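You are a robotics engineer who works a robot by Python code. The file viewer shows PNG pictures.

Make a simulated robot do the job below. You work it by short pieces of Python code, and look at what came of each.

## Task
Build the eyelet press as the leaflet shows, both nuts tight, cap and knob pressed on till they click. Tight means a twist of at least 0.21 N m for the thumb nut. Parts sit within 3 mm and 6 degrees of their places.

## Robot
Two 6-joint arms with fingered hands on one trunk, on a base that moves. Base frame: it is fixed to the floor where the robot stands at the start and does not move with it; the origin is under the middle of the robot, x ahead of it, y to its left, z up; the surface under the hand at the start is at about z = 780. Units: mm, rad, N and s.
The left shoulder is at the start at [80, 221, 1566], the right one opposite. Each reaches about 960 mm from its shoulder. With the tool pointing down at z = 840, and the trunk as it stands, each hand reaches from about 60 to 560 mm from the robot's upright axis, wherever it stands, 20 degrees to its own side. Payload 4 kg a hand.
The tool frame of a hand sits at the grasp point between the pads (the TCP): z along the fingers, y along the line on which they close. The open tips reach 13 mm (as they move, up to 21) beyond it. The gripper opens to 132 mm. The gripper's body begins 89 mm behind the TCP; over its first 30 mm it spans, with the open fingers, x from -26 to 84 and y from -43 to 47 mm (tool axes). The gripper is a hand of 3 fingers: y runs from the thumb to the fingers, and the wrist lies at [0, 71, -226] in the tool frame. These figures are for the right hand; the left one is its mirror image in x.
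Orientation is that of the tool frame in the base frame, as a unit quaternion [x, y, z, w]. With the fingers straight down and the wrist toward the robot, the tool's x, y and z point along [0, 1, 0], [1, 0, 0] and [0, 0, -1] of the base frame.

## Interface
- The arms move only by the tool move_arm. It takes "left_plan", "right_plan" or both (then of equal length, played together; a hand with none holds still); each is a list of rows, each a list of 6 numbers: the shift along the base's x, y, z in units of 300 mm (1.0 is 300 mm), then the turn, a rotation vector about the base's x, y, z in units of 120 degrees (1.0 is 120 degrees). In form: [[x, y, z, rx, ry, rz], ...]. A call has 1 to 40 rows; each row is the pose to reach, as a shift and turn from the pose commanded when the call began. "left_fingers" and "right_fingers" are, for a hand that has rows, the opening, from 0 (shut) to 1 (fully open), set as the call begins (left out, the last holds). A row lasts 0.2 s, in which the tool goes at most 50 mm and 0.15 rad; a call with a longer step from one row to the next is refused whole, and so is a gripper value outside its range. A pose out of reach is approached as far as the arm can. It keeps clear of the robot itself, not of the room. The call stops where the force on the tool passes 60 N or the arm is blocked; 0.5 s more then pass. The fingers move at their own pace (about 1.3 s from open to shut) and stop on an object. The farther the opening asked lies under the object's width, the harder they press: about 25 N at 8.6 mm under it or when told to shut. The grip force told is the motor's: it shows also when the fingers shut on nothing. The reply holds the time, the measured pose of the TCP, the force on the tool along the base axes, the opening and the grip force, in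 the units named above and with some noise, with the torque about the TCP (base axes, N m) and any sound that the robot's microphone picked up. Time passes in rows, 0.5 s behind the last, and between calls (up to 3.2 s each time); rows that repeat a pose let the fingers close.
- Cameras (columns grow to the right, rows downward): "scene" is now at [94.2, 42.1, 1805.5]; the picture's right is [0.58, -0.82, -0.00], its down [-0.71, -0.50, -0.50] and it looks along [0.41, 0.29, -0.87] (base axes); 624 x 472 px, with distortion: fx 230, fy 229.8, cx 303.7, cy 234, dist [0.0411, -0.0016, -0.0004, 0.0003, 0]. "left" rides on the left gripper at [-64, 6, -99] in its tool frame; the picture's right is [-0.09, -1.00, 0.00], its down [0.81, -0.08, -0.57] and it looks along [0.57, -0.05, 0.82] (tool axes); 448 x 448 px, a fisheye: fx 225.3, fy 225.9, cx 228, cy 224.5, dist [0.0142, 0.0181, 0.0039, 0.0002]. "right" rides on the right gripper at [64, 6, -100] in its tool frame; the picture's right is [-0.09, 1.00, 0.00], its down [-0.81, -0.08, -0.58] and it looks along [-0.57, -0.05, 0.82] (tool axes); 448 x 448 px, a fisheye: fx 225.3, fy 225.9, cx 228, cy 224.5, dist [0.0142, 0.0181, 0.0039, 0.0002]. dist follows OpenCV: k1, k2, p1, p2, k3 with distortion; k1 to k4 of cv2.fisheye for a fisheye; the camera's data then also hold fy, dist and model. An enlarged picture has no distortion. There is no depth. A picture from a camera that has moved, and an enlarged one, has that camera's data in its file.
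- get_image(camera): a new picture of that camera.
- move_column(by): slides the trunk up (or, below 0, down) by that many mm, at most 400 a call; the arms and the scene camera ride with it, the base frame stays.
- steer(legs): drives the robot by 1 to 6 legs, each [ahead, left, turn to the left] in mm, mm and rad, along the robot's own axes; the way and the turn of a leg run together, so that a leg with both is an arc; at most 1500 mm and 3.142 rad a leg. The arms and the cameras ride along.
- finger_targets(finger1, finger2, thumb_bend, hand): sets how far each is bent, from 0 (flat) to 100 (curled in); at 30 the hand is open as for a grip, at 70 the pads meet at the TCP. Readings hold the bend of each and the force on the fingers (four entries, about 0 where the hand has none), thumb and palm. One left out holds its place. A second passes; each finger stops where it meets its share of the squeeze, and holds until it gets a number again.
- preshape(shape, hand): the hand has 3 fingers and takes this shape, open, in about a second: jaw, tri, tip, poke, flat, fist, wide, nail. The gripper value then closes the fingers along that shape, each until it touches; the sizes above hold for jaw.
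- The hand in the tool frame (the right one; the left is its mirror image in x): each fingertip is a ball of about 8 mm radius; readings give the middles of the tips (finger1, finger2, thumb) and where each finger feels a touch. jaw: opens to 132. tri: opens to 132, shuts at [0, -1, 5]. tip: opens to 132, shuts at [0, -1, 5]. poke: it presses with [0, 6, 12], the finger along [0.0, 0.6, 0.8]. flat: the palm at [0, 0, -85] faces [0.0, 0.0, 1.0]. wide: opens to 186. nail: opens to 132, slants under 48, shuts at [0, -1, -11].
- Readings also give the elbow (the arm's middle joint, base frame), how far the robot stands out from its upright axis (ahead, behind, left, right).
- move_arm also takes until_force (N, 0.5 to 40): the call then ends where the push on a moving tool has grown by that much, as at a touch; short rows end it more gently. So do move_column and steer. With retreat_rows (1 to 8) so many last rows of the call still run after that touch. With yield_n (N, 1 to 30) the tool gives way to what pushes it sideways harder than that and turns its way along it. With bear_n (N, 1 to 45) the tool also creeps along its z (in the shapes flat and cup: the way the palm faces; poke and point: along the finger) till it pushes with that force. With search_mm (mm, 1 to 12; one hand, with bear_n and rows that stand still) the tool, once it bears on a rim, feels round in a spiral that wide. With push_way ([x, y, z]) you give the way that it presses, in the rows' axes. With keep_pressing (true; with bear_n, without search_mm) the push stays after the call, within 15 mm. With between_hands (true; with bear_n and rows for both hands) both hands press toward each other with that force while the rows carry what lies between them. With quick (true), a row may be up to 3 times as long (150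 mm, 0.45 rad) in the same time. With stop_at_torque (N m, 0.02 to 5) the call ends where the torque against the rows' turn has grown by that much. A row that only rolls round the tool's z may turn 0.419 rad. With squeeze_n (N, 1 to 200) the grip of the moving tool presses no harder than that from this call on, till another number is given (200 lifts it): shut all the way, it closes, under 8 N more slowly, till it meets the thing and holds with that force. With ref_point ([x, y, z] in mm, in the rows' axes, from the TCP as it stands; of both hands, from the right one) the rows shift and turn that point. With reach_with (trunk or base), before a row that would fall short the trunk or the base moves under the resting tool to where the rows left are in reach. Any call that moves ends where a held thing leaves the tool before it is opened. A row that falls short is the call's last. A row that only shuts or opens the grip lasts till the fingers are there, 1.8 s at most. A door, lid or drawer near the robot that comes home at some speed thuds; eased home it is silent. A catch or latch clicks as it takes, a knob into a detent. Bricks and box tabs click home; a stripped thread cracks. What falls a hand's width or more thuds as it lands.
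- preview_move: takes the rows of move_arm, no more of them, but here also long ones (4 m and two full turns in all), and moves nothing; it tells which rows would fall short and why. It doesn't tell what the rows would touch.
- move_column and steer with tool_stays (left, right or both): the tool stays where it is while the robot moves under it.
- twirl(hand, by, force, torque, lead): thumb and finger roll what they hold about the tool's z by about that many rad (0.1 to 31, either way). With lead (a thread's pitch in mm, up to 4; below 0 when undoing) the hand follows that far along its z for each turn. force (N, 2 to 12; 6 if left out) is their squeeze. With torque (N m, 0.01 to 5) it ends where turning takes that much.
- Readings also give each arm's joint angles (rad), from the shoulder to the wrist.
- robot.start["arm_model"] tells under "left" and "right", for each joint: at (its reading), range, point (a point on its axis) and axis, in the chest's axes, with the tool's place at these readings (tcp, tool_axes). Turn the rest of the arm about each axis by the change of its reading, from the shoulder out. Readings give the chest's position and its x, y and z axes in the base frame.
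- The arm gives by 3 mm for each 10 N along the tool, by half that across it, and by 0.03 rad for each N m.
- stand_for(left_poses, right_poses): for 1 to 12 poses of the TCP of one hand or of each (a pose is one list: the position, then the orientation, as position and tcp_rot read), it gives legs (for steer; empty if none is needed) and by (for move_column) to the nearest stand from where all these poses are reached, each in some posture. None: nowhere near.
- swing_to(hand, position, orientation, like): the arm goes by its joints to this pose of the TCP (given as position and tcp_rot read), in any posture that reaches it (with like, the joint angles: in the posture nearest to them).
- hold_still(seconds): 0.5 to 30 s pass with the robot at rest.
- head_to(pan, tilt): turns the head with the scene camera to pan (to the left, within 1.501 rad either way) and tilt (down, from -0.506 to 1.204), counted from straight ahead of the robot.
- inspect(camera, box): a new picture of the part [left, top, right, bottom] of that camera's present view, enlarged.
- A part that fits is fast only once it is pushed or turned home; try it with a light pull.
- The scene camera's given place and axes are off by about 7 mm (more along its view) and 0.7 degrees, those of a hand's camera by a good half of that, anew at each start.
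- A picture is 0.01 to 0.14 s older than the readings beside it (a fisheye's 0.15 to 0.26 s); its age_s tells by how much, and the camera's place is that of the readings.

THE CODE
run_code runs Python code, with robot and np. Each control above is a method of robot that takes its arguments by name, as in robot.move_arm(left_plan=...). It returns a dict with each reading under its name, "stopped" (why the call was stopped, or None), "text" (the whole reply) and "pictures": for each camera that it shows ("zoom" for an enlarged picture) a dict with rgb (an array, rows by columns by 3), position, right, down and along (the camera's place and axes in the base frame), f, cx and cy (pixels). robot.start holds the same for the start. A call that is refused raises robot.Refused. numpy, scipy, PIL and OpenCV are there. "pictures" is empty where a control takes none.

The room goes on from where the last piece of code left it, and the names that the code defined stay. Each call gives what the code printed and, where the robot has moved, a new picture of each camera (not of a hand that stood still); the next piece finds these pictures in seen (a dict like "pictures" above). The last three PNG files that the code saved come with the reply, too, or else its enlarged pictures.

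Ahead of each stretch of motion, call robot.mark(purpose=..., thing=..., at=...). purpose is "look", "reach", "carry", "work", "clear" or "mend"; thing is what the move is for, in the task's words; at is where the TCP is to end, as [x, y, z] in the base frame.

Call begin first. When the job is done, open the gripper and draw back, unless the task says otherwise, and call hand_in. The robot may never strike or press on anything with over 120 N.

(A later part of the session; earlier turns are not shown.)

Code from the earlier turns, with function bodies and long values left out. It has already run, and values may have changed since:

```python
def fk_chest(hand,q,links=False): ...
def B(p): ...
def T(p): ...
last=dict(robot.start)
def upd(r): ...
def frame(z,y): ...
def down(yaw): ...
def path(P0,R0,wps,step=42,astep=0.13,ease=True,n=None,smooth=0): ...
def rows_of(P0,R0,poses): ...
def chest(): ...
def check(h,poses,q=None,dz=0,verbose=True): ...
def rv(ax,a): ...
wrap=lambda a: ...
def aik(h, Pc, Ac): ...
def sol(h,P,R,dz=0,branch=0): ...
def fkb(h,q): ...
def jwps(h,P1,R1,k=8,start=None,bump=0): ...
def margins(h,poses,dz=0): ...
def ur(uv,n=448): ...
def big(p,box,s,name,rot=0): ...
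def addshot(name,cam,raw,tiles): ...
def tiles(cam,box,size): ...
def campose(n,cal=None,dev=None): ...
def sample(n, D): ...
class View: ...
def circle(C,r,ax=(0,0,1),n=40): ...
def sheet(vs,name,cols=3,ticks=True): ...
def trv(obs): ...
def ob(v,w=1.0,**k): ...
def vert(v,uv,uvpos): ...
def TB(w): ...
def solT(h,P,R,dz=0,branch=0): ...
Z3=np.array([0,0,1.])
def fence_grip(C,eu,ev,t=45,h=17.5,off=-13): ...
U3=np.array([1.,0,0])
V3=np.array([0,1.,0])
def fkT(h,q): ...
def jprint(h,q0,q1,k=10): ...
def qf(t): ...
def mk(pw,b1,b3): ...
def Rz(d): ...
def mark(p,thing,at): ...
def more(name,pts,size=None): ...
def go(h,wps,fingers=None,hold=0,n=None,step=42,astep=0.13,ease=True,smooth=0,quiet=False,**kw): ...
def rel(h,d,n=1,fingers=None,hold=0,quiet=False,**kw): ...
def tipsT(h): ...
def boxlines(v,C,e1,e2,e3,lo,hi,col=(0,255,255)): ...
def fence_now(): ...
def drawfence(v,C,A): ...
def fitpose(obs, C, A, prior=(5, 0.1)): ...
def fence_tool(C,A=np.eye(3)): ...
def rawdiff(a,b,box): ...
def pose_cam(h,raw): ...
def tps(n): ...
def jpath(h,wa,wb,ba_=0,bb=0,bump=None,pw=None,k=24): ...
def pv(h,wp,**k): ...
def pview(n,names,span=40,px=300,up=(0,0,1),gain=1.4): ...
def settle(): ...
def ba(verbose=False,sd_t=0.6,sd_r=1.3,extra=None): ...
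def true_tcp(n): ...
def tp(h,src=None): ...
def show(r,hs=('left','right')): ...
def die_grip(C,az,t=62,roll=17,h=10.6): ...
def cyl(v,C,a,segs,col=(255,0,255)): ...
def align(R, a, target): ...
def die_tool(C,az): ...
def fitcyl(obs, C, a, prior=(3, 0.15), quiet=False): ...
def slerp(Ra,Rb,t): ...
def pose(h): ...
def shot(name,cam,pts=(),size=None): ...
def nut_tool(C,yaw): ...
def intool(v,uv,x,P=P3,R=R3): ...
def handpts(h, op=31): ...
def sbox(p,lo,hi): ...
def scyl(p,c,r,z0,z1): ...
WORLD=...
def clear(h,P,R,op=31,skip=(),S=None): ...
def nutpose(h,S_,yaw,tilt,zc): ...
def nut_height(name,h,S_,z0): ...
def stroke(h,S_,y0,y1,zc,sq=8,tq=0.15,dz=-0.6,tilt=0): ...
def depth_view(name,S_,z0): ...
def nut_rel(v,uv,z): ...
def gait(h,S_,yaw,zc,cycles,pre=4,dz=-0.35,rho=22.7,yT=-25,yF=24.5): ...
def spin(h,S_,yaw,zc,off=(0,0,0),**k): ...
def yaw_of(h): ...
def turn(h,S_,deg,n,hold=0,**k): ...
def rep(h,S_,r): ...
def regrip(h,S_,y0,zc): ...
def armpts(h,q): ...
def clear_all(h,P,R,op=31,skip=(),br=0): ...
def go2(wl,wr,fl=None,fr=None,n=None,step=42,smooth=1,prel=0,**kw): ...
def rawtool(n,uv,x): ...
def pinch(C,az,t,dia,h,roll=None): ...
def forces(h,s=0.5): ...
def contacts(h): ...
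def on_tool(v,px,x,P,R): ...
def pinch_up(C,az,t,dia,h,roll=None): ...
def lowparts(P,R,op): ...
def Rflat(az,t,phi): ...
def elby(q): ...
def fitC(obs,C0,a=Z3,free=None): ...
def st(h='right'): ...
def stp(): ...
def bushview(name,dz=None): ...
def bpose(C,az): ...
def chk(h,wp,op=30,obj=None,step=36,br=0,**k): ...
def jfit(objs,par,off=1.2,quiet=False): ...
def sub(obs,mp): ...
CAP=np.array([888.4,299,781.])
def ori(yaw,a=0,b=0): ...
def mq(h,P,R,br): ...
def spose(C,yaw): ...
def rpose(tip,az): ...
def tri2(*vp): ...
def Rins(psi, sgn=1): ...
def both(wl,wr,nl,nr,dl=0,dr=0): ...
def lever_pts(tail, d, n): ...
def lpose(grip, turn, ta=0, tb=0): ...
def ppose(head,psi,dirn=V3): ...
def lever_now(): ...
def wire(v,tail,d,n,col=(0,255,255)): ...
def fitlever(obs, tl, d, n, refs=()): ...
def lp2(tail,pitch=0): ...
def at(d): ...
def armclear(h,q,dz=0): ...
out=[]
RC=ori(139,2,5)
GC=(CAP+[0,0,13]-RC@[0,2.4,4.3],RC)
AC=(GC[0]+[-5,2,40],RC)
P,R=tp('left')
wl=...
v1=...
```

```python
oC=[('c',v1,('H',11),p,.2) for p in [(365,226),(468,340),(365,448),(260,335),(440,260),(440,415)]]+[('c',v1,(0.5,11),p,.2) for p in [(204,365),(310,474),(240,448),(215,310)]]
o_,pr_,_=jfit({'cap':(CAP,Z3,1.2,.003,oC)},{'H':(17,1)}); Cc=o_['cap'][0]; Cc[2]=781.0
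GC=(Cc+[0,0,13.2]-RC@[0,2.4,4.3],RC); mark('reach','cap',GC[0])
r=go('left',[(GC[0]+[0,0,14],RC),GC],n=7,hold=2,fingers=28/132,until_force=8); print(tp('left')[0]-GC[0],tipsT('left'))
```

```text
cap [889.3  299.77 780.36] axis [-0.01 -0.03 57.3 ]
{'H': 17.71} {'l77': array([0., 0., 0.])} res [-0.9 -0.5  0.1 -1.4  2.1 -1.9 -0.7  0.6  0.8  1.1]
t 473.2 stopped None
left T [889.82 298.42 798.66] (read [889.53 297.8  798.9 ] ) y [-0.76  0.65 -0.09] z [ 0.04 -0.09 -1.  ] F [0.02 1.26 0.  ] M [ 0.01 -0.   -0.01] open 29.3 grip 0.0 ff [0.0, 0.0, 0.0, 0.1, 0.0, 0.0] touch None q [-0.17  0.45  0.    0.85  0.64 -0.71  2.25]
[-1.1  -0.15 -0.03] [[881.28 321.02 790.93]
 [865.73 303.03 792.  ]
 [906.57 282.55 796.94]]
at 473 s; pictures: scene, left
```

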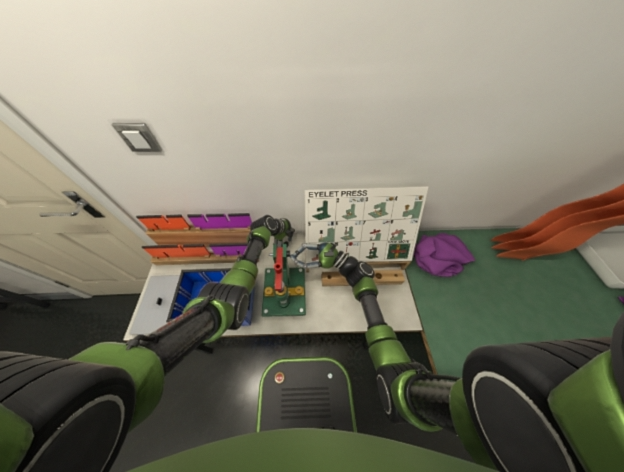

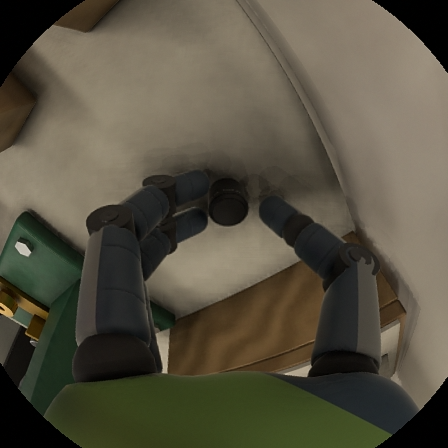

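```python
RC=ori(139,2,1.5); GC=(Cc+[0,0,12.6]-RC@[0,2.4,4.3],RC); print(clear_all('left',*GC,22,skip=('table',)))
r=go('left',[GC],n=1,hold=4,fingers=0,squeeze_n=12); st('left')
shot('l78','left',[CAP+[0,0,10]]); v1=View('l78',Cc+[0,0,10],70,700,gain=2.5); cyl(v1,Cc,Z3,[(0,11),(17.5,11)]); sheet([v1],'a.png',1)
```

```text
(3.8, 'wall')
t 476.7 stopped None
left T [892.02 298.35 798.28] (read [892.13 297.94 798.9 ] ) y [-0.75  0.66 -0.03] z [-0.   -0.05 -1.  ] F [-0.45 -0.37  0.4 ] M [ 0.02  0.03 -0.01] open 13.1 grip 11.8 ff [6.0, 6.2, 0.0, 0.0, 11.5, 0.0] touch [[-7.7, 8.9, 4.7], [7.3, 11.1, 4.8], [0.9, -8.2, 2.2]] q [-0.18  0.5   0.    0.79  0.57 -0.73  2.29]
F [-0.26  0.13  0.44] ff [6.0, 6.2, 0.0, 0.0, 11.5, 0.0] grip 11.8 open 13.1 TCP [892.02 298.35 798.28] tips [[-11.7, 12.9, 5.3], [11.8, 15.0, 5.6], [0.0, -13.6, 2.8]]
  tipsT [[889.9, 315.4, 792.2], [872.9, 299.0, 792.7], [902.3, 289.3, 795.9]]
  contact [890.33 309.77 793.05] n [ 0.07 -0.99  0.15]
  contact [878.83 299.9  793.46] n [0.98 0.15 0.12]
  contact [897.61 292.19 796.34] n [-0.85  0.52  0.09]
at 477 s; pictures: scene, left, a.png
```

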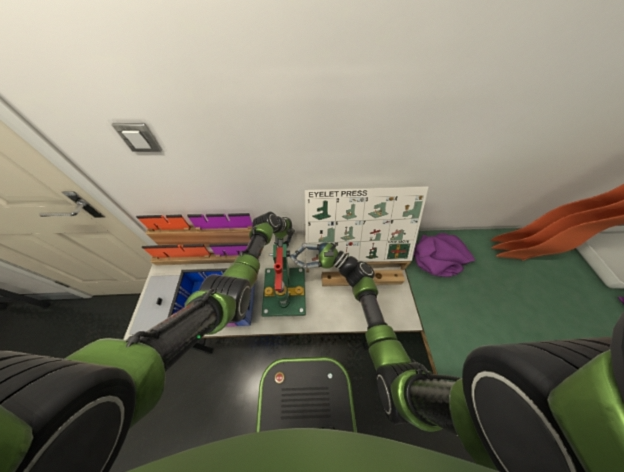

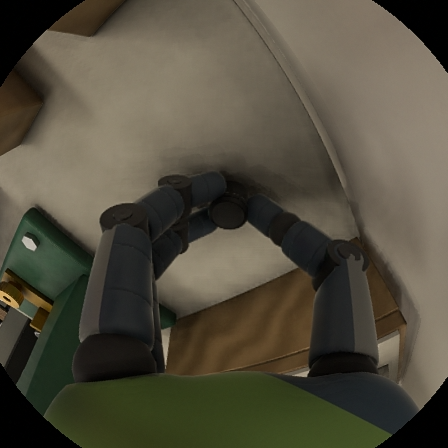

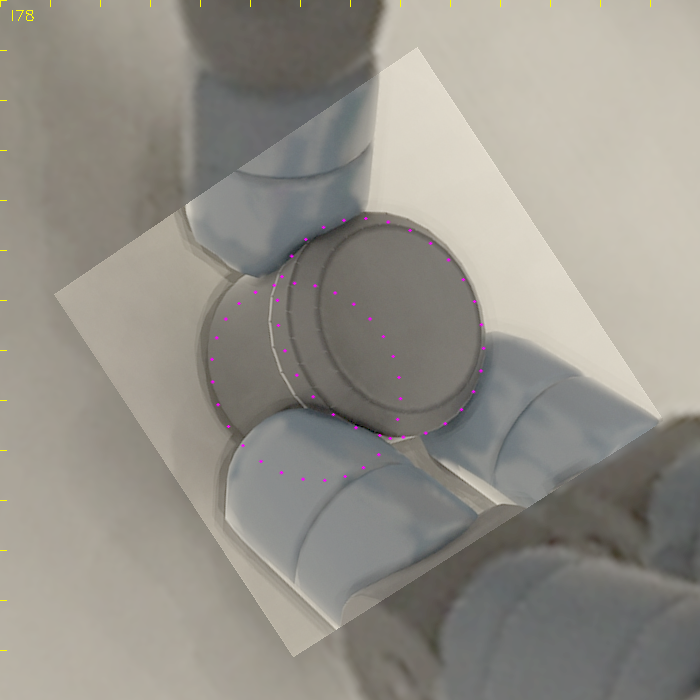

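```python
P,R=tp('left'); CPt=(R.T@(Cc+[0.3,0,0]-P),R.T@Z3)   # centre of the open face, axis toward the closed end
def cpose(face,psi): R=align(Rins(psi,-1),CPt[1],V3); return np.array(face,float)-R@CPt[0],R
PTIP=np.array([724.8,342.3,999.2]); EC=cpose(PTIP+[0,9,0],-118)
wl=[(P+[-2,1,20],R),(P+[-10,8,70],R),(np.array([858,335,950.]),R),(np.array([815,368,1005.]),slerp(R,EC[1],.22)),(np.array([765,388,1020.]),slerp(R,EC[1],.6)),(EC[0]+[6,14,6],slerp(R,EC[1],.93)),EC]
OC=np.array([np.r_[CPt[0]+CPt[1]*8,13]])
chk('left',wl,op=13,obj=OC)
```

```text
[890. 299. 817.] 0.66 (4.7, 'wall') (13.7, 'table') (-183, array([-0.18,  0.48,  0.  ,  0.87,  0.54, -0.79,  2.34]))
[885. 304. 851.] 0.58 (10.0, 'wall') (47.3, 'table') (-188, array([-0.18,  0.42,  0.  ,  1.06,  0.48, -0.91,  2.42]))
[878. 311. 883.] 0.53 (17.1, 'wall') (64.7, 'wall') (-192, array([-0.16,  0.38,  0.  ,  1.22,  0.45, -1.02,  2.48]))
[869. 322. 914.] 0.49 (24.5, 'racks') (73.9, 'wall') (-197, array([-0.14,  0.35,  0.  ,  1.36,  0.44, -1.12,  2.51]))
[859. 333. 945.] 0.46 (30.1, 'racks') (75.6, 'racks') (-201, array([-0.13,  0.33,  0.  ,  1.48,  0.43, -1.22,  2.54]))
[845. 345. 967.] 0.46 (36.6, 'racks') (72.6, 'column') (-213, array([-0.06,  0.29,  0.  ,  1.58,  0.55, -1.29,  2.55]))
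[830. 357. 986.] 0.44 (51.2, 'racks') (62.8, 'column') (-225, array([ 0.02,  0.26,  0.  ,  1.65,  0.68, -1.34,  2.56]))
[ 815.  368. 1005.] 0.42 (50.3, 'fork') (58.2, 'fork') (-234, array([ 0.1 ,  0.23,  0.  ,  1.71,  0.81, -1.39,  2.58]))
[ 804.  372. 1008.] 0.43 (46.2, 'fork') (52.1, 'fork') (-241, array([ 0.16,  0.21,  0.  ,  1.7 ,  0.94, -1.39,  2.58]))
[ 794.  376. 1011.] 0.43 (44.1, 'fork') (47.3, 'fork') (-246, array([ 0.21,  0.18,  0.  ,  1.68,  1.06, -1.39,  2.57]))
[ 784.  380. 1014.] 0.44 (40.6, 'pinend') (44.3, 'fork') (-250, array([ 0.26,  0.16,  0.  ,  1.66,  1.19, -1.4 ,  2.57]))
[ 774.  385. 1017.] 0.44 (37.6, 'pinend') (41.2, 'pinend') (-252, array([ 0.31,  0.14,  0.  ,  1.63,  1.31, -1.4 ,  2.56]))
[ 764.  388. 1019.] 0.45 (36.5, 'pinend') (36.5, 'pinend') (-254, array([ 0.35,  0.12,  0.  ,  1.58,  1.42, -1.41,  2.55]))
[ 756.  386. 1016.] 0.48 (32.4, 'pinend') (30.2, 'pinend') (-254, array([ 0.38,  0.11,  0.  ,  1.52,  1.54, -1.41,  2.52]))
[ 749.  385. 1013.] 0.5 (29.7, 'pinend') (24.7, 'pinend') (-253, array([ 0.4 ,  0.09,  0.  ,  1.45,  1.65, -1.41,  2.5 ]))
[ 741.  384. 1010.] 0.53 (27.9, 'pinend') (20.3, 'pinend') (-253, array([ 0.41,  0.08,  0.  ,  1.37,  1.76, -1.42,  2.47]))
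[ 734.  383. 1006.] 0.55 (26.5, 'pinend') (17.6, 'pinend') (-252, array([ 0.41,  0.08,  0.  ,  1.28,  1.87, -1.44,  2.45]))
[ 729.  373. 1002.] 0.58 (17.9, 'pinend') (8.0, 'pinend') (-249, array([ 0.39,  0.07,  0.  ,  1.23,  1.95, -1.43,  2.42]))
[ 727.  369. 1000.] 0.58 (14.0, 'pinend') (3.3, 'pinend') (-248, array([ 0.38,  0.07,  0.  ,  1.2 ,  1.98, -1.43,  2.4 ]))
19 every row is in reach
at 479 s; pictures: scene
```

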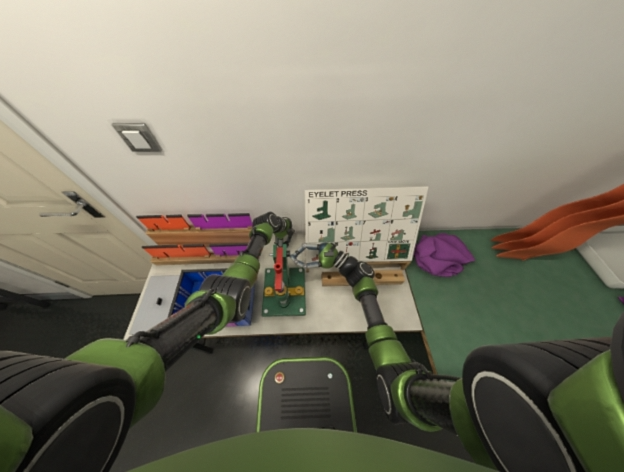

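```python
mark('carry','cap',EC[0])
r=go('left',wl,step=32,smooth=1,hold=1); settle(); st('left')
P,R=tp('left'); cf=P+R@CPt[0]; ca=R@CPt[1]; print(cf,ca)
shot('l79','left',[cf+ca*4,PTIP+[0,-12,0]]); shot('s79','scene',[PTIP+[0,5,0]]); shot('r79','right',[[724.5,272,999.5]])
v1=View('l79',PTIP+[0,6,0],70,800,gain=2); v2=View('s79',PTIP+[0,0,0],90,800,up=U3,gain=1.4)
for v in (v1,v2): cyl(v,cf,ca,[(0,11),(17.5,11)]); cyl(v,PTIP,V3,[(0,3),(-5.5,5),(-17.7,5)],(0,255,255))
sheet([v1,v2],'a.png',2)
```

```text
t 484.0 stopped None
left T [ 726.56  367.26 1000.39] (read [ 727.33  367.91 1001.1 ] ) y [-0.88 -0.03 -0.47] z [ 0.01 -1.    0.04] F [0.6  0.21 0.  ] M [ 0.01 -0.01  0.01] open 13.1 grip 12.0 ff [7.5, 6.6, 0.0, 0.1, 11.3, 0.1] touch [[-7.4, 7.6, 4.7], [6.9, 10.8, 3.7], [-0.4, -8.7, 3.2]] q [ 0.38  0.05  0.    1.23  1.97 -1.42  2.42]
F [-0.07  0.19 -0.29] ff [7.4, 6.7, 0.0, 0.0, 11.2, 0.0] grip 12.4 open 13.3 TCP [ 726.49  366.92 1000.79] tips [[-12.2, 12.0, 5.7], [11.7, 14.1, 5.2], [0.7, -15.1, 3.6]]
  tipsT [[721.6, 360.5, 984.6], [708.6, 361.7, 1004.8], [739.6, 363.7, 1008.6]]
  contact [722.65 361.26 989.93] n [0.19 0.13 0.97]
  contact [ 713.81  363.03 1001.26] n [ 0.81  0.2  -0.55]
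  contact [ 734.25  365.16 1005.06] n [-0.81  0.22 -0.54]
[723.84 349.65 999.85] [-0.    1.    0.01]
at 485 s; pictures: scene, left, a.png
```

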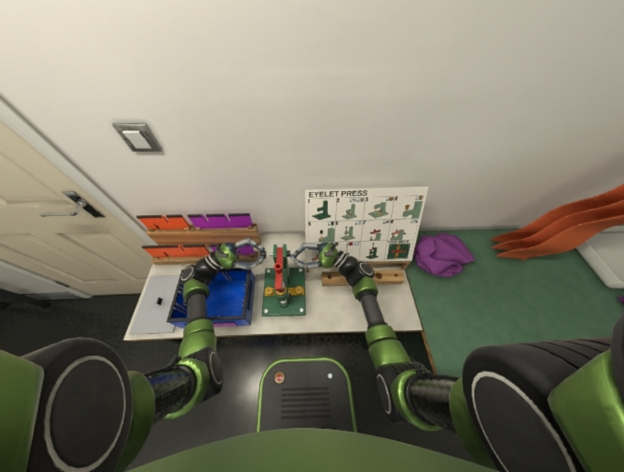

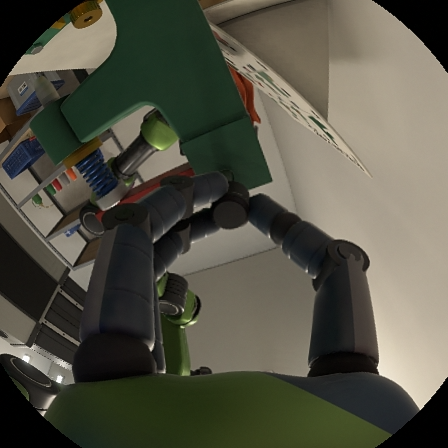

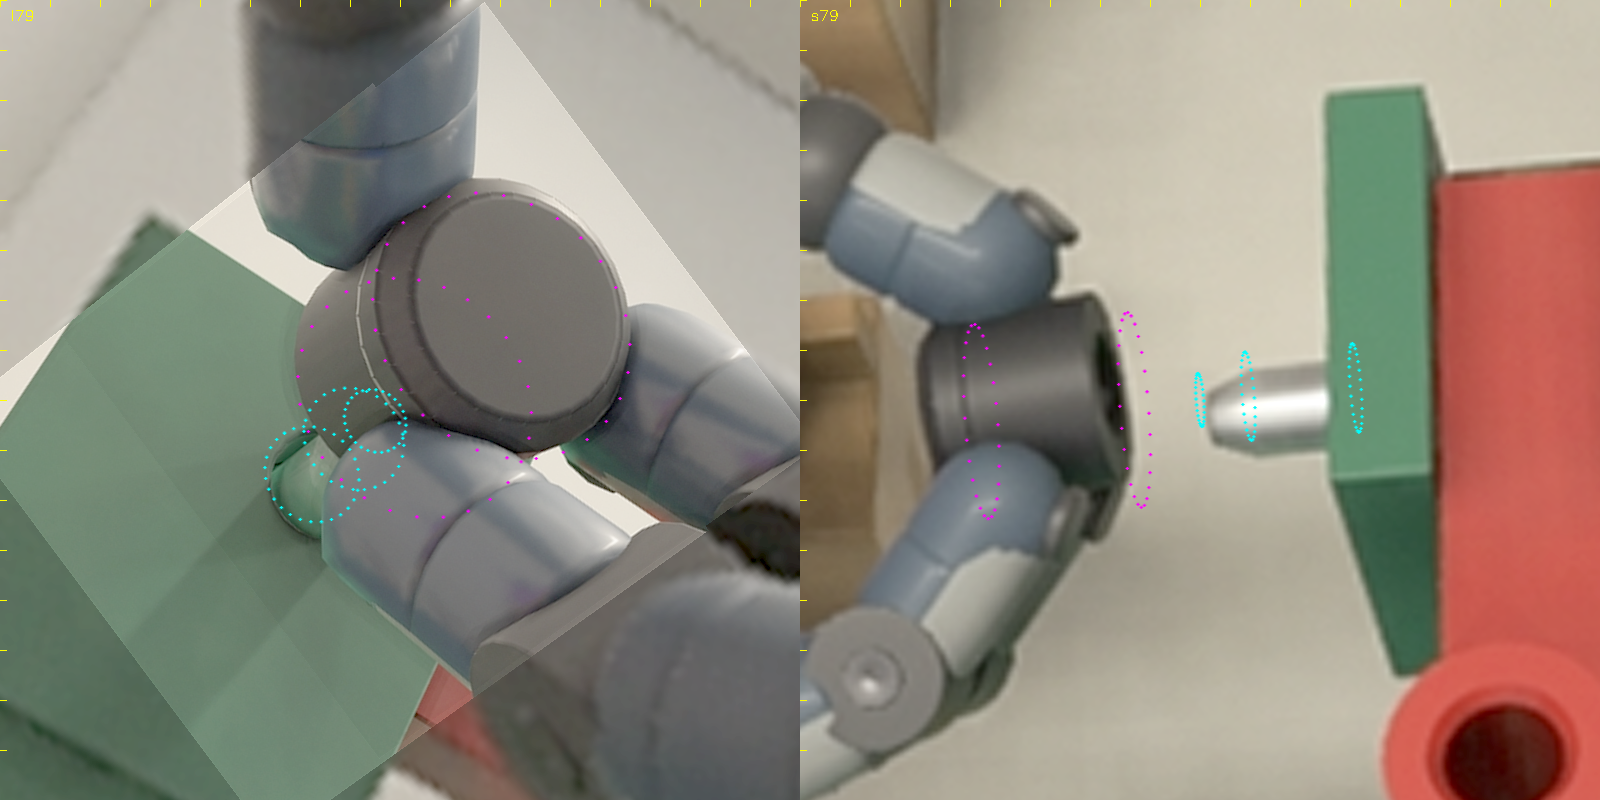

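```python
oC=[('c',v1,('H',11),p,.25) for p in [(490,179),(565,205),(629,320),(610,410),(530,450),(440,415),(375,310)]]+[('c',v1,(0.3,11),p,.25) for p in [(298,360),(320,290),(315,425)]]
oC+=[('s',v2,11,(270,297),.3)]+[('c',v2,(0.3,11),p,.4) for p in [(295,293),(333,420),(285,380),(314,486)]]+[('c',v2,('H',11),p,.5) for p in [(124,380),(140,326),(137,470)]]
oP=[('s',v2,5,p,.25) for p in [(470,366),(520,363),(470,454),(525,451)]]+[('p',v2,'Lp',(411,416),.4)]+[('c',v1,(0,5.5),p,.25) for p in [(271,490),(298,437),(310,539)]]
o_,pr_,sh_=jfit({'cap':(cf,ca,4,.15,oC),'pin':([724.6,324.6,999.3],V3,.7,.01,oP),'k1':([753,324.6,1016.4],V3,.4,.01,[('p',v1,0,(152,215),.5),('p',v2,0,(527,93),.3)]),'k2':([704.6,324.6,1016.4],V3,.4,.01,[('p',v2,0,(531,478),.3)])},{'H':(17.5,2),'Lp':(17,2)},off=1.5)
cf,ca=o_['cap']; pt=o_['pin'][0]+o_['pin'][1]*pr_['Lp']; print('face-tip',cf-pt)
v1=View('l79',PTIP+[0,6,0],70,800,gain=2); v2=View('s79',PTIP+[0,0,0],90,800,up=U3,gain=1.4)
for v in (v1,v2): s_=sh_[v.n]; cyl(v,cf+s_,ca,[(0,11),(pr_['H'],11)]); cyl(v,pt+s_,V3,[(0,3),(-5.5,5),(-pr_['Lp'],5.5)],(0,255,255))
sheet([v1,v2],'a.png',2)
```

```text
cap [ 725.18  351.19 1001.09] axis [-2.28 57.11 -4.12]
pin [723.09 324.55 998.49] axis [-0.12 57.3  -0.08]
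k1 [ 753.04  324.25 1016.16] axis [ 0.  57.3 -0. ]
k2 [ 704.54  324.3  1016.34] axis [ 0.  57.3 -0. ]
{'H': 17.99, 'Lp': 15.77} {'l79': array([0., 0., 0.]), 's79': array([-0.29,  0.73,  0.69])} res [-1.9 -1.4 -1.8  0.3 -0.4 -2.2 -0.3 -0.2 -0.5  0.2  1.8 -1.5 -0.6 -0.5 -0.2 -1.6  0.6 -1.9 -0.3 -0.8 -0.3  0.3 -0.1 -0.3  0.   1.1  0.2  0.3 -3.7 -0.2  0.3 -0.5 -0.1]
face-tip [ 2.12 10.88  2.63]
at 485 s; pictures: a.png
```

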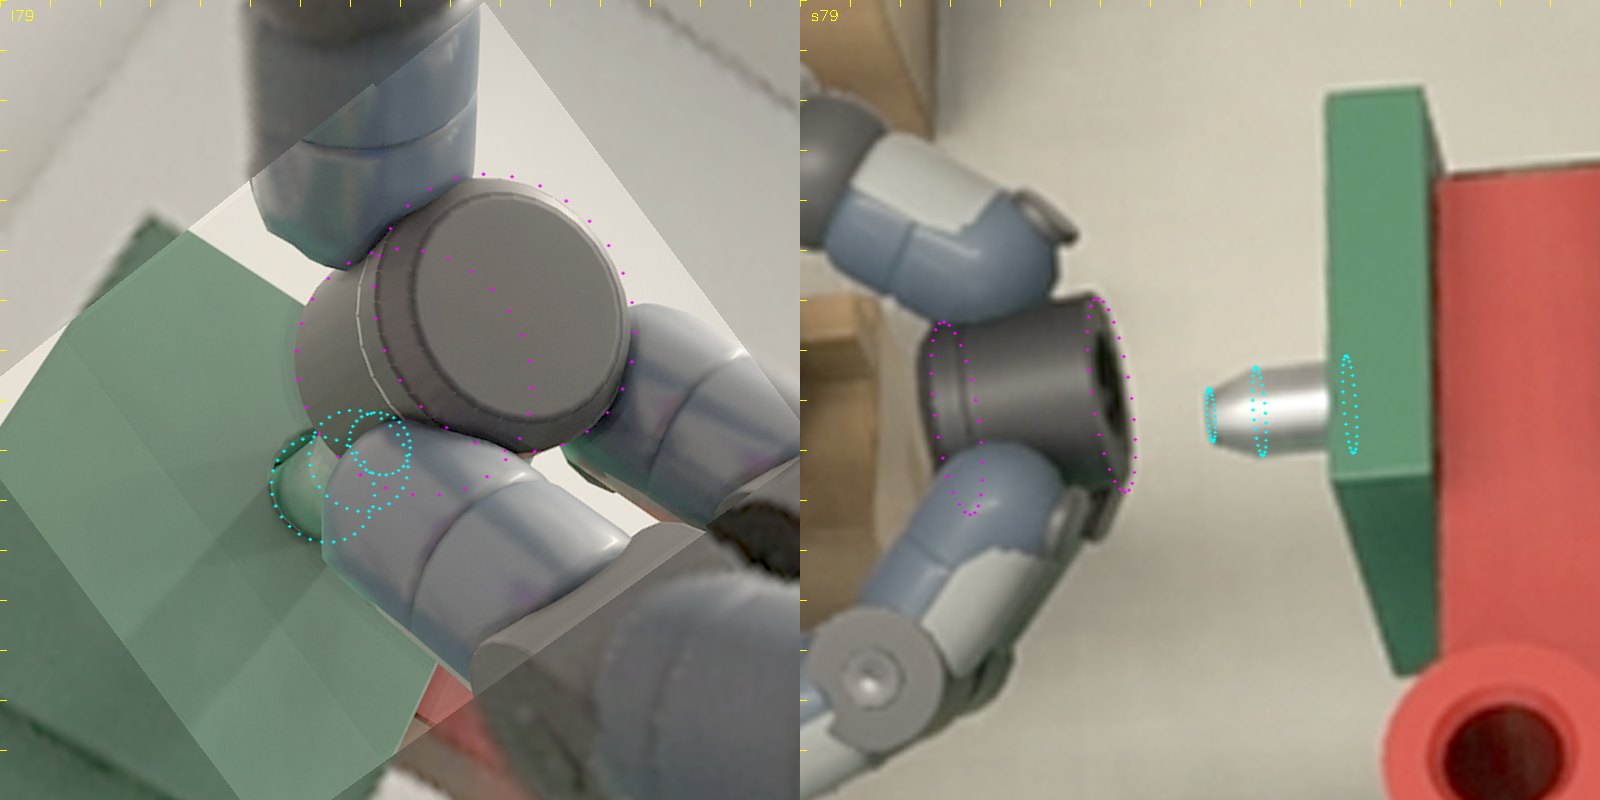

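```python
P,R=tp('right'); mark('work','pin',P+[0,2,0])
r=rel('right',-R[:,1]*2.5,n=2,hold=6,bear_n=18,keep_pressing=True,quiet=True); print(r['stopped'],[l for l in r['text'].split('\n') if not l.startswith(('left_','right_','chest','head','stands','trunk','robot x'))]); st('right')
P,R=tp('left'); Rn=align(R,R.T@ca,V3); ft=R.T@(cf-P)
def at(d): return (cf+np.array(d,float)-Rn@ft,Rn)
mark('work','cap',at([-2.1,-26,-2.6])[0])
r=go('left',[at([-2.0,-3,-2.5]),at([-2.1,-8,-2.6])],n=3,hold=2,quiet=True,squeeze_n=25); print(tp('left')[0]-at([-2.1,-8,-2.6])[0]); st('left')
shot('l80','left',[PTIP+[0,0,0]]); shot('s80','scene',[PTIP+[0,-30,0]])
v1=View('l80',PTIP+[0,0,0],70,700,gain=2); v2=View('s80',PTIP+[0,-30,0],140,1100,up=U3,gain=1.4)
sheet([v1],'a.png',1); sheet([v2],'b.png',1)
```

```text
None ['t: 486.6', "right joints allow a turn about the tool's z of: [0.349, -1.396]"]
F [ -6.89 -16.09   0.  ] ff [0.0, 0.0, 0.1, 0.1, 0.0, 0.0] grip 5.1 open 0.1 TCP [717.04 259.86 994.8 ] tips [[11.2, 2.3, 5.4], [-11.9, 6.0, 4.0], [0.0, 4.7, -1.1]]
  tipsT [[719.0, 265.5, 983.7], [707.0, 263.6, 1003.7], [712.7, 258.8, 993.0]]
  contact [711.39 265.01 985.16] n [-0.98 -0.07  0.19]
  contact [704.7  264.26 998.52] n [-0.41  0.12 -0.91]
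  contact [724.84 262.98 997.65] n [0.89 0.31 0.34]
[-0.03  1.73 -1.73]
F [0.06 0.05 0.01] ff [14.2, 12.1, 0.0, 0.0, 21.9, 0.0] grip 24.8 open 13.2 TCP [725.94 359.06 998.71] tips [[-12.2, 10.7, 3.8], [12.1, 13.4, 4.3], [0.3, -13.9, 3.3]]
  tipsT [[722.0, 355.8, 982.8], [708.3, 355.3, 1003.1], [738.0, 355.2, 1005.4]]
  contact [723.   354.74 987.98] n [ 0.18 -0.2   0.96]
  contact [ 713.36  355.63 1001.22] n [ 0.94  0.07 -0.34]
  contact [ 733.81  357.18 1002.28] n [-0.75  0.37 -0.55]
at 488 s; pictures: scene, right, left, a.png, b.png
```

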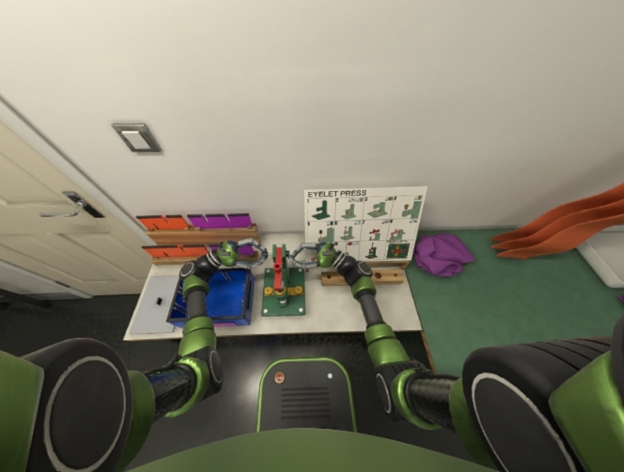

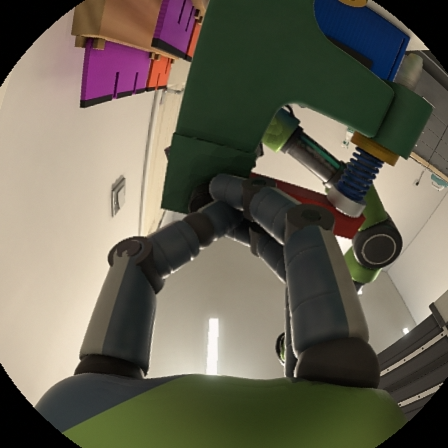

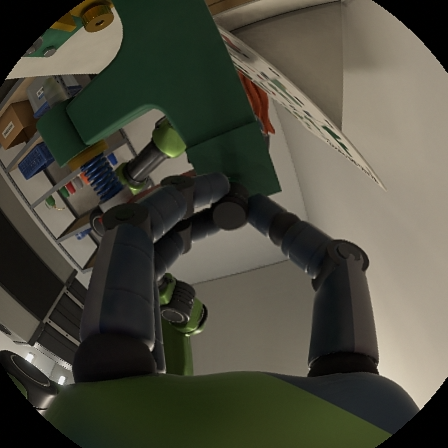

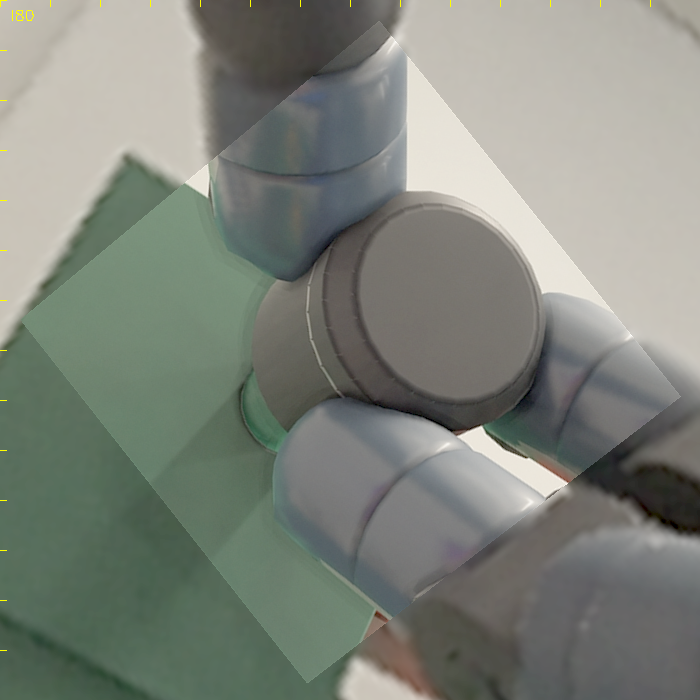

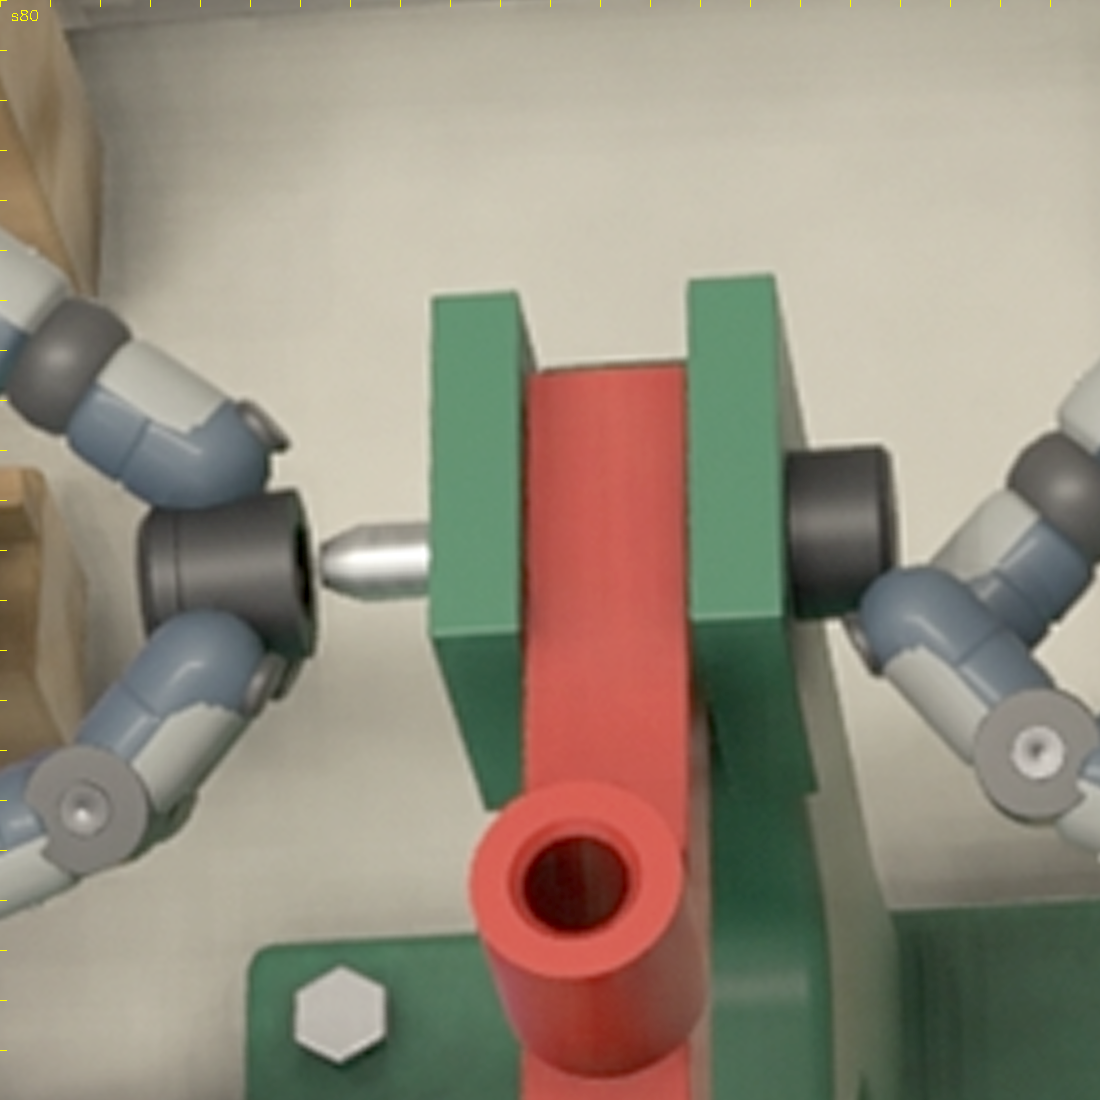

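```python
P,R=tp('right'); y=R[:,1]; x=R[:,0]; mark('mend','pin',P-y*9.5-x*1)
rows=[list(np.r_[B(np.array(d,float))/300,0,0,0]) for d in [(0,-7,0),np.array([0,-12,0])-y*4,np.array([0,-12,0])-y*10-x*.8,np.array([0,-10,0])-y*10.5-x*.8]]
r=upd(robot.move_arm(right_plan=rows)); st('right')
r=rel('right',[0,0,0],n=1,hold=8,bear_n=20,keep_pressing=True,quiet=True); print(r['stopped']); st('right')
shot('s81','scene',[PTIP+[0,-30,0]]); shot('r81','right',[[724.5,268,999.5]]); v2=View('s81',PTIP+[0,-30,0],140,800,up=U3,gain=1.4); v1=View('r81',[724.5,268,999.5],70,800,gain=2)
sheet([v2,v1],'a.png',2)
```

```text
F [ -6.68 -17.76  -0.09] ff [15.5, 11.6, 0.0, 0.0, 0.0, 0.1] grip 11.4 open 0.1 TCP [726.23 255.83 997.12] tips [[13.3, 5.5, 7.0], [-11.9, 9.7, 6.2], [0.3, 2.6, 0.5]]
  tipsT [[725.9, 263.0, 982.8], [712.7, 261.7, 1004.7], [723.9, 256.3, 995.9]]
  contact [724.97 265.9  989.94] n [-0.12  0.37  0.92]
  contact [ 715.93  268.62 1000.5 ] n [ 0.37  0.79 -0.48]
None
F [-13.35 -15.85  -8.48] ff [24.1, 22.3, 0.1, 0.0, 0.1, 0.1] grip 25.4 open 0.1 TCP [724.23 258.62 996.09] tips [[12.3, 2.7, 4.7], [-12.1, 9.0, 6.2], [-0.1, 6.2, -2.8]]
  tipsT [[726.1, 263.5, 983.7], [711.3, 264.4, 1004.1], [718.5, 255.7, 993.9]]
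  contact [723.5  265.92 988.12] n [-0.47  0.42  0.78]
  contact [ 714.51  269.15 1000.99] n [ 0.49  0.72 -0.48]
at 492 s; pictures: scene, right, a.png
```

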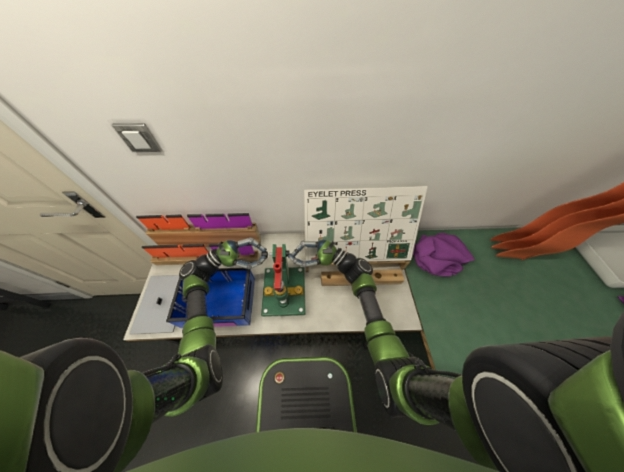

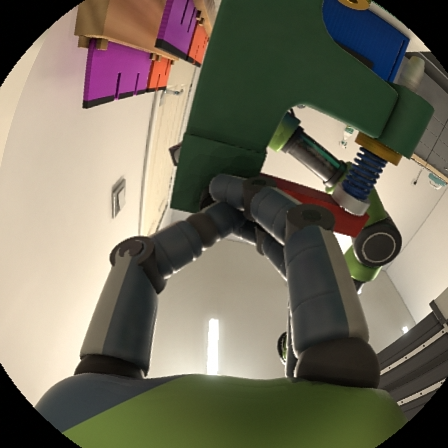

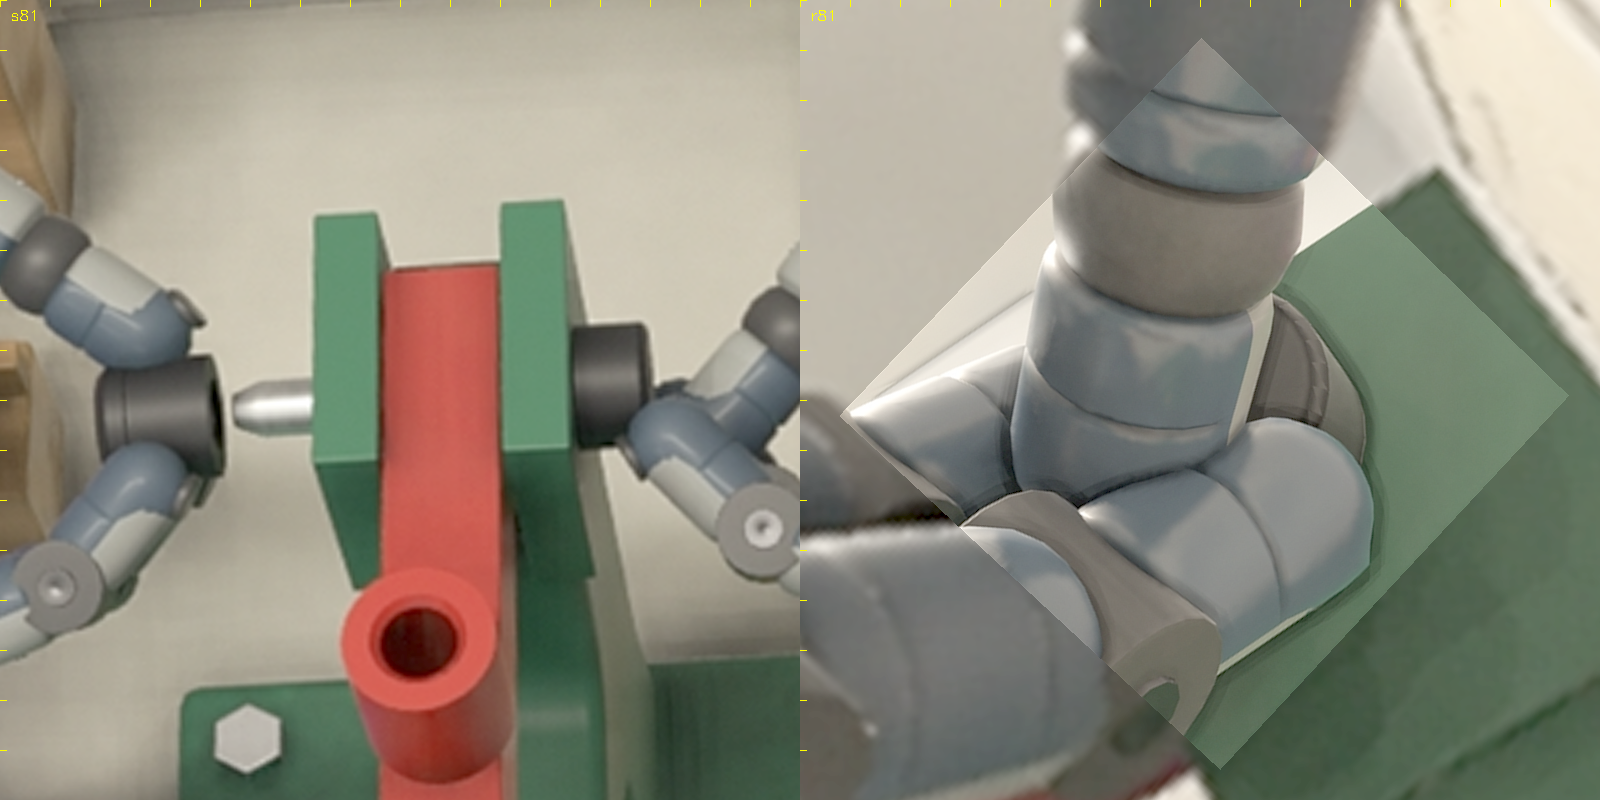

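```python
def msgs(r): return [l for l in r['text'].split('\n') if not l.startswith(('left_','right_','chest','head','stands','trunk','robot x','left joints','right joints'))]
Pc0=tp('left')[0]; mark('work','cap',Pc0+[0,-18,0])
rows=[list(np.r_[B(np.array(d,float))/300,0,0,0]) for d in [(0.2,-1.5,1.0)]+[(0.2,-1.5-2.5*i,1.0) for i in range(1,10)]]
r=upd(robot.move_arm(left_plan=rows,until_force=10,yield_n=2)); print(msgs(r)); forces('left'); st('left'); st('right'); print('moved',tp('left')[0]-Pc0)
shot('s82','scene',[PTIP+[0,-30,0]]); v2=View('s82',PTIP+[0,-35,0],130,1000,up=U3,gain=1.4); sheet([v2],'a.png',1)
```

```text
['t: 494.9', 'heard: snap', "stopped in row 10 (left hand): the force on the tool changed by as much as was asked; the commanded pose now lies on the row's line, as far along as the tool got"]
F [ 1.42  2.11 -0.46] [15.9, 14.0, 0.0, 0.0, 27.2, 0.0] 14.3 25.1 [ 726.46  341.48 1000.19]
F [ 1.42  2.11 -0.46] ff [15.9, 14.0, 0.0, 0.0, 27.2, 0.0] grip 25.1 open 14.3 TCP [ 726.46  341.48 1000.19] tips [[-11.5, 11.8, 3.9], [12.1, 13.4, 4.3], [0.2, -12.9, 1.8]]
  tipsT [[721.3, 338.2, 984.4], [708.8, 337.7, 1004.5], [737.7, 339.1, 1006.3]]
  contact [723.35 338.14 987.77] n [ 0.52 -0.02  0.85]
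  contact [ 712.77  338.12 1001.97] n [ 0.84  0.09 -0.54]
  contact [ 733.3   340.02 1004.03] n [-0.87  0.18 -0.46]
F [-15.11 -19.12  -8.33] ff [23.8, 23.8, 0.0, 0.1, 0.1, 0.0] grip 25.0 open 0.1 TCP [724.33 258.65 996.12] tips [[12.3, 2.7, 4.7], [-12.1, 9.0, 6.2], [-0.1, 6.2, -2.8]]
  tipsT [[726.2, 263.6, 983.8], [711.4, 264.5, 1004.2], [718.6, 255.8, 993.9]]
  contact [723.66 266.34 988.51] n [-0.42  0.46  0.78]
  contact [ 715.31  269.48 1001.63] n [ 0.57  0.73 -0.37]
moved [  0.31 -18.75   0.6 ]
at 495 s; pictures: scene, left, a.png
```

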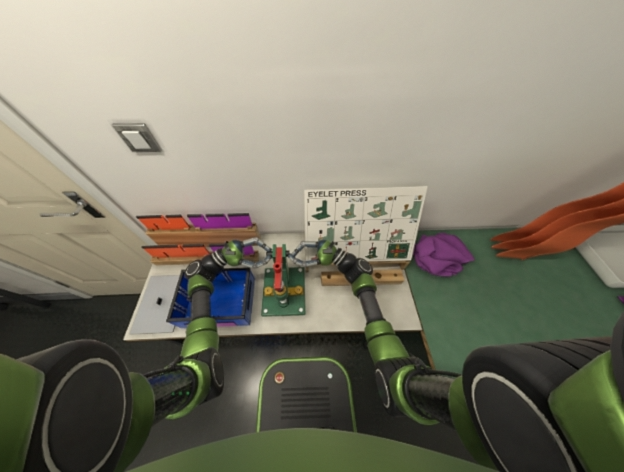

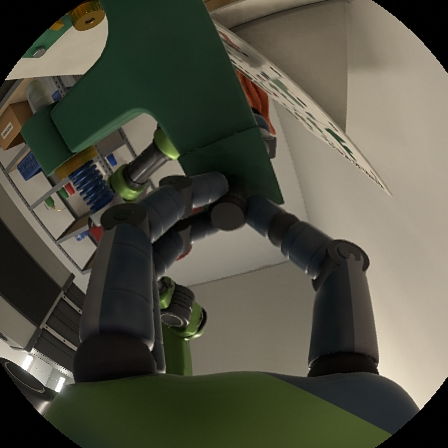

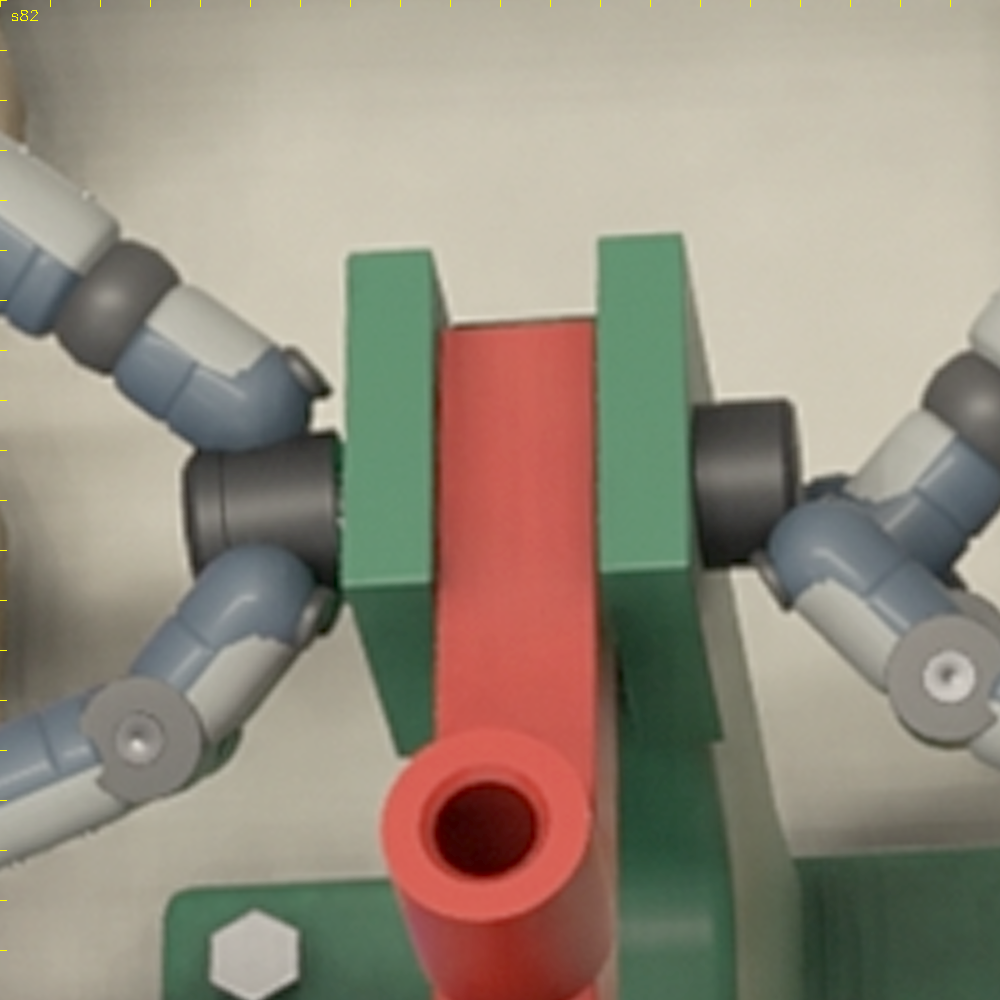

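```python
Pc1=tp('left')[0]
r=rel('left',[0,-6,0],n=6,until_force=12,quiet=True); print(msgs(r),T(r['left_force']),tp('left')[0]-Pc1)
shot('s83','scene',[PTIP+[0,-30,0]]); v1=View('s83',PTIP+[0,-35,0],130,800,up=U3,gain=1.4)
r=rel('left',[0,4,0],n=4,hold=3,quiet=True); print(msgs(r),T(r['left_mean force']),tp('left')[0]-Pc1,last['left_fingertips'])
shot('s84','scene',[PTIP+[0,-30,0]]); v2=View('s84',PTIP+[0,-35,0],130,800,up=U3,gain=1.4); sheet([v1,v2],'a.png',2)
```

```text
['t: 496.9'] [ 0.07 12.49 -2.  ] [0.45 0.02 0.58]
['t: 498.3'] [ 0.4   7.1  -0.59] [0.4  0.24 0.48] [[-11.5, 11.8, 3.9], [10.8, 14.1, 5.0], [0.2, -12.9, 1.8]]
at 498 s; pictures: scene, a.png
```

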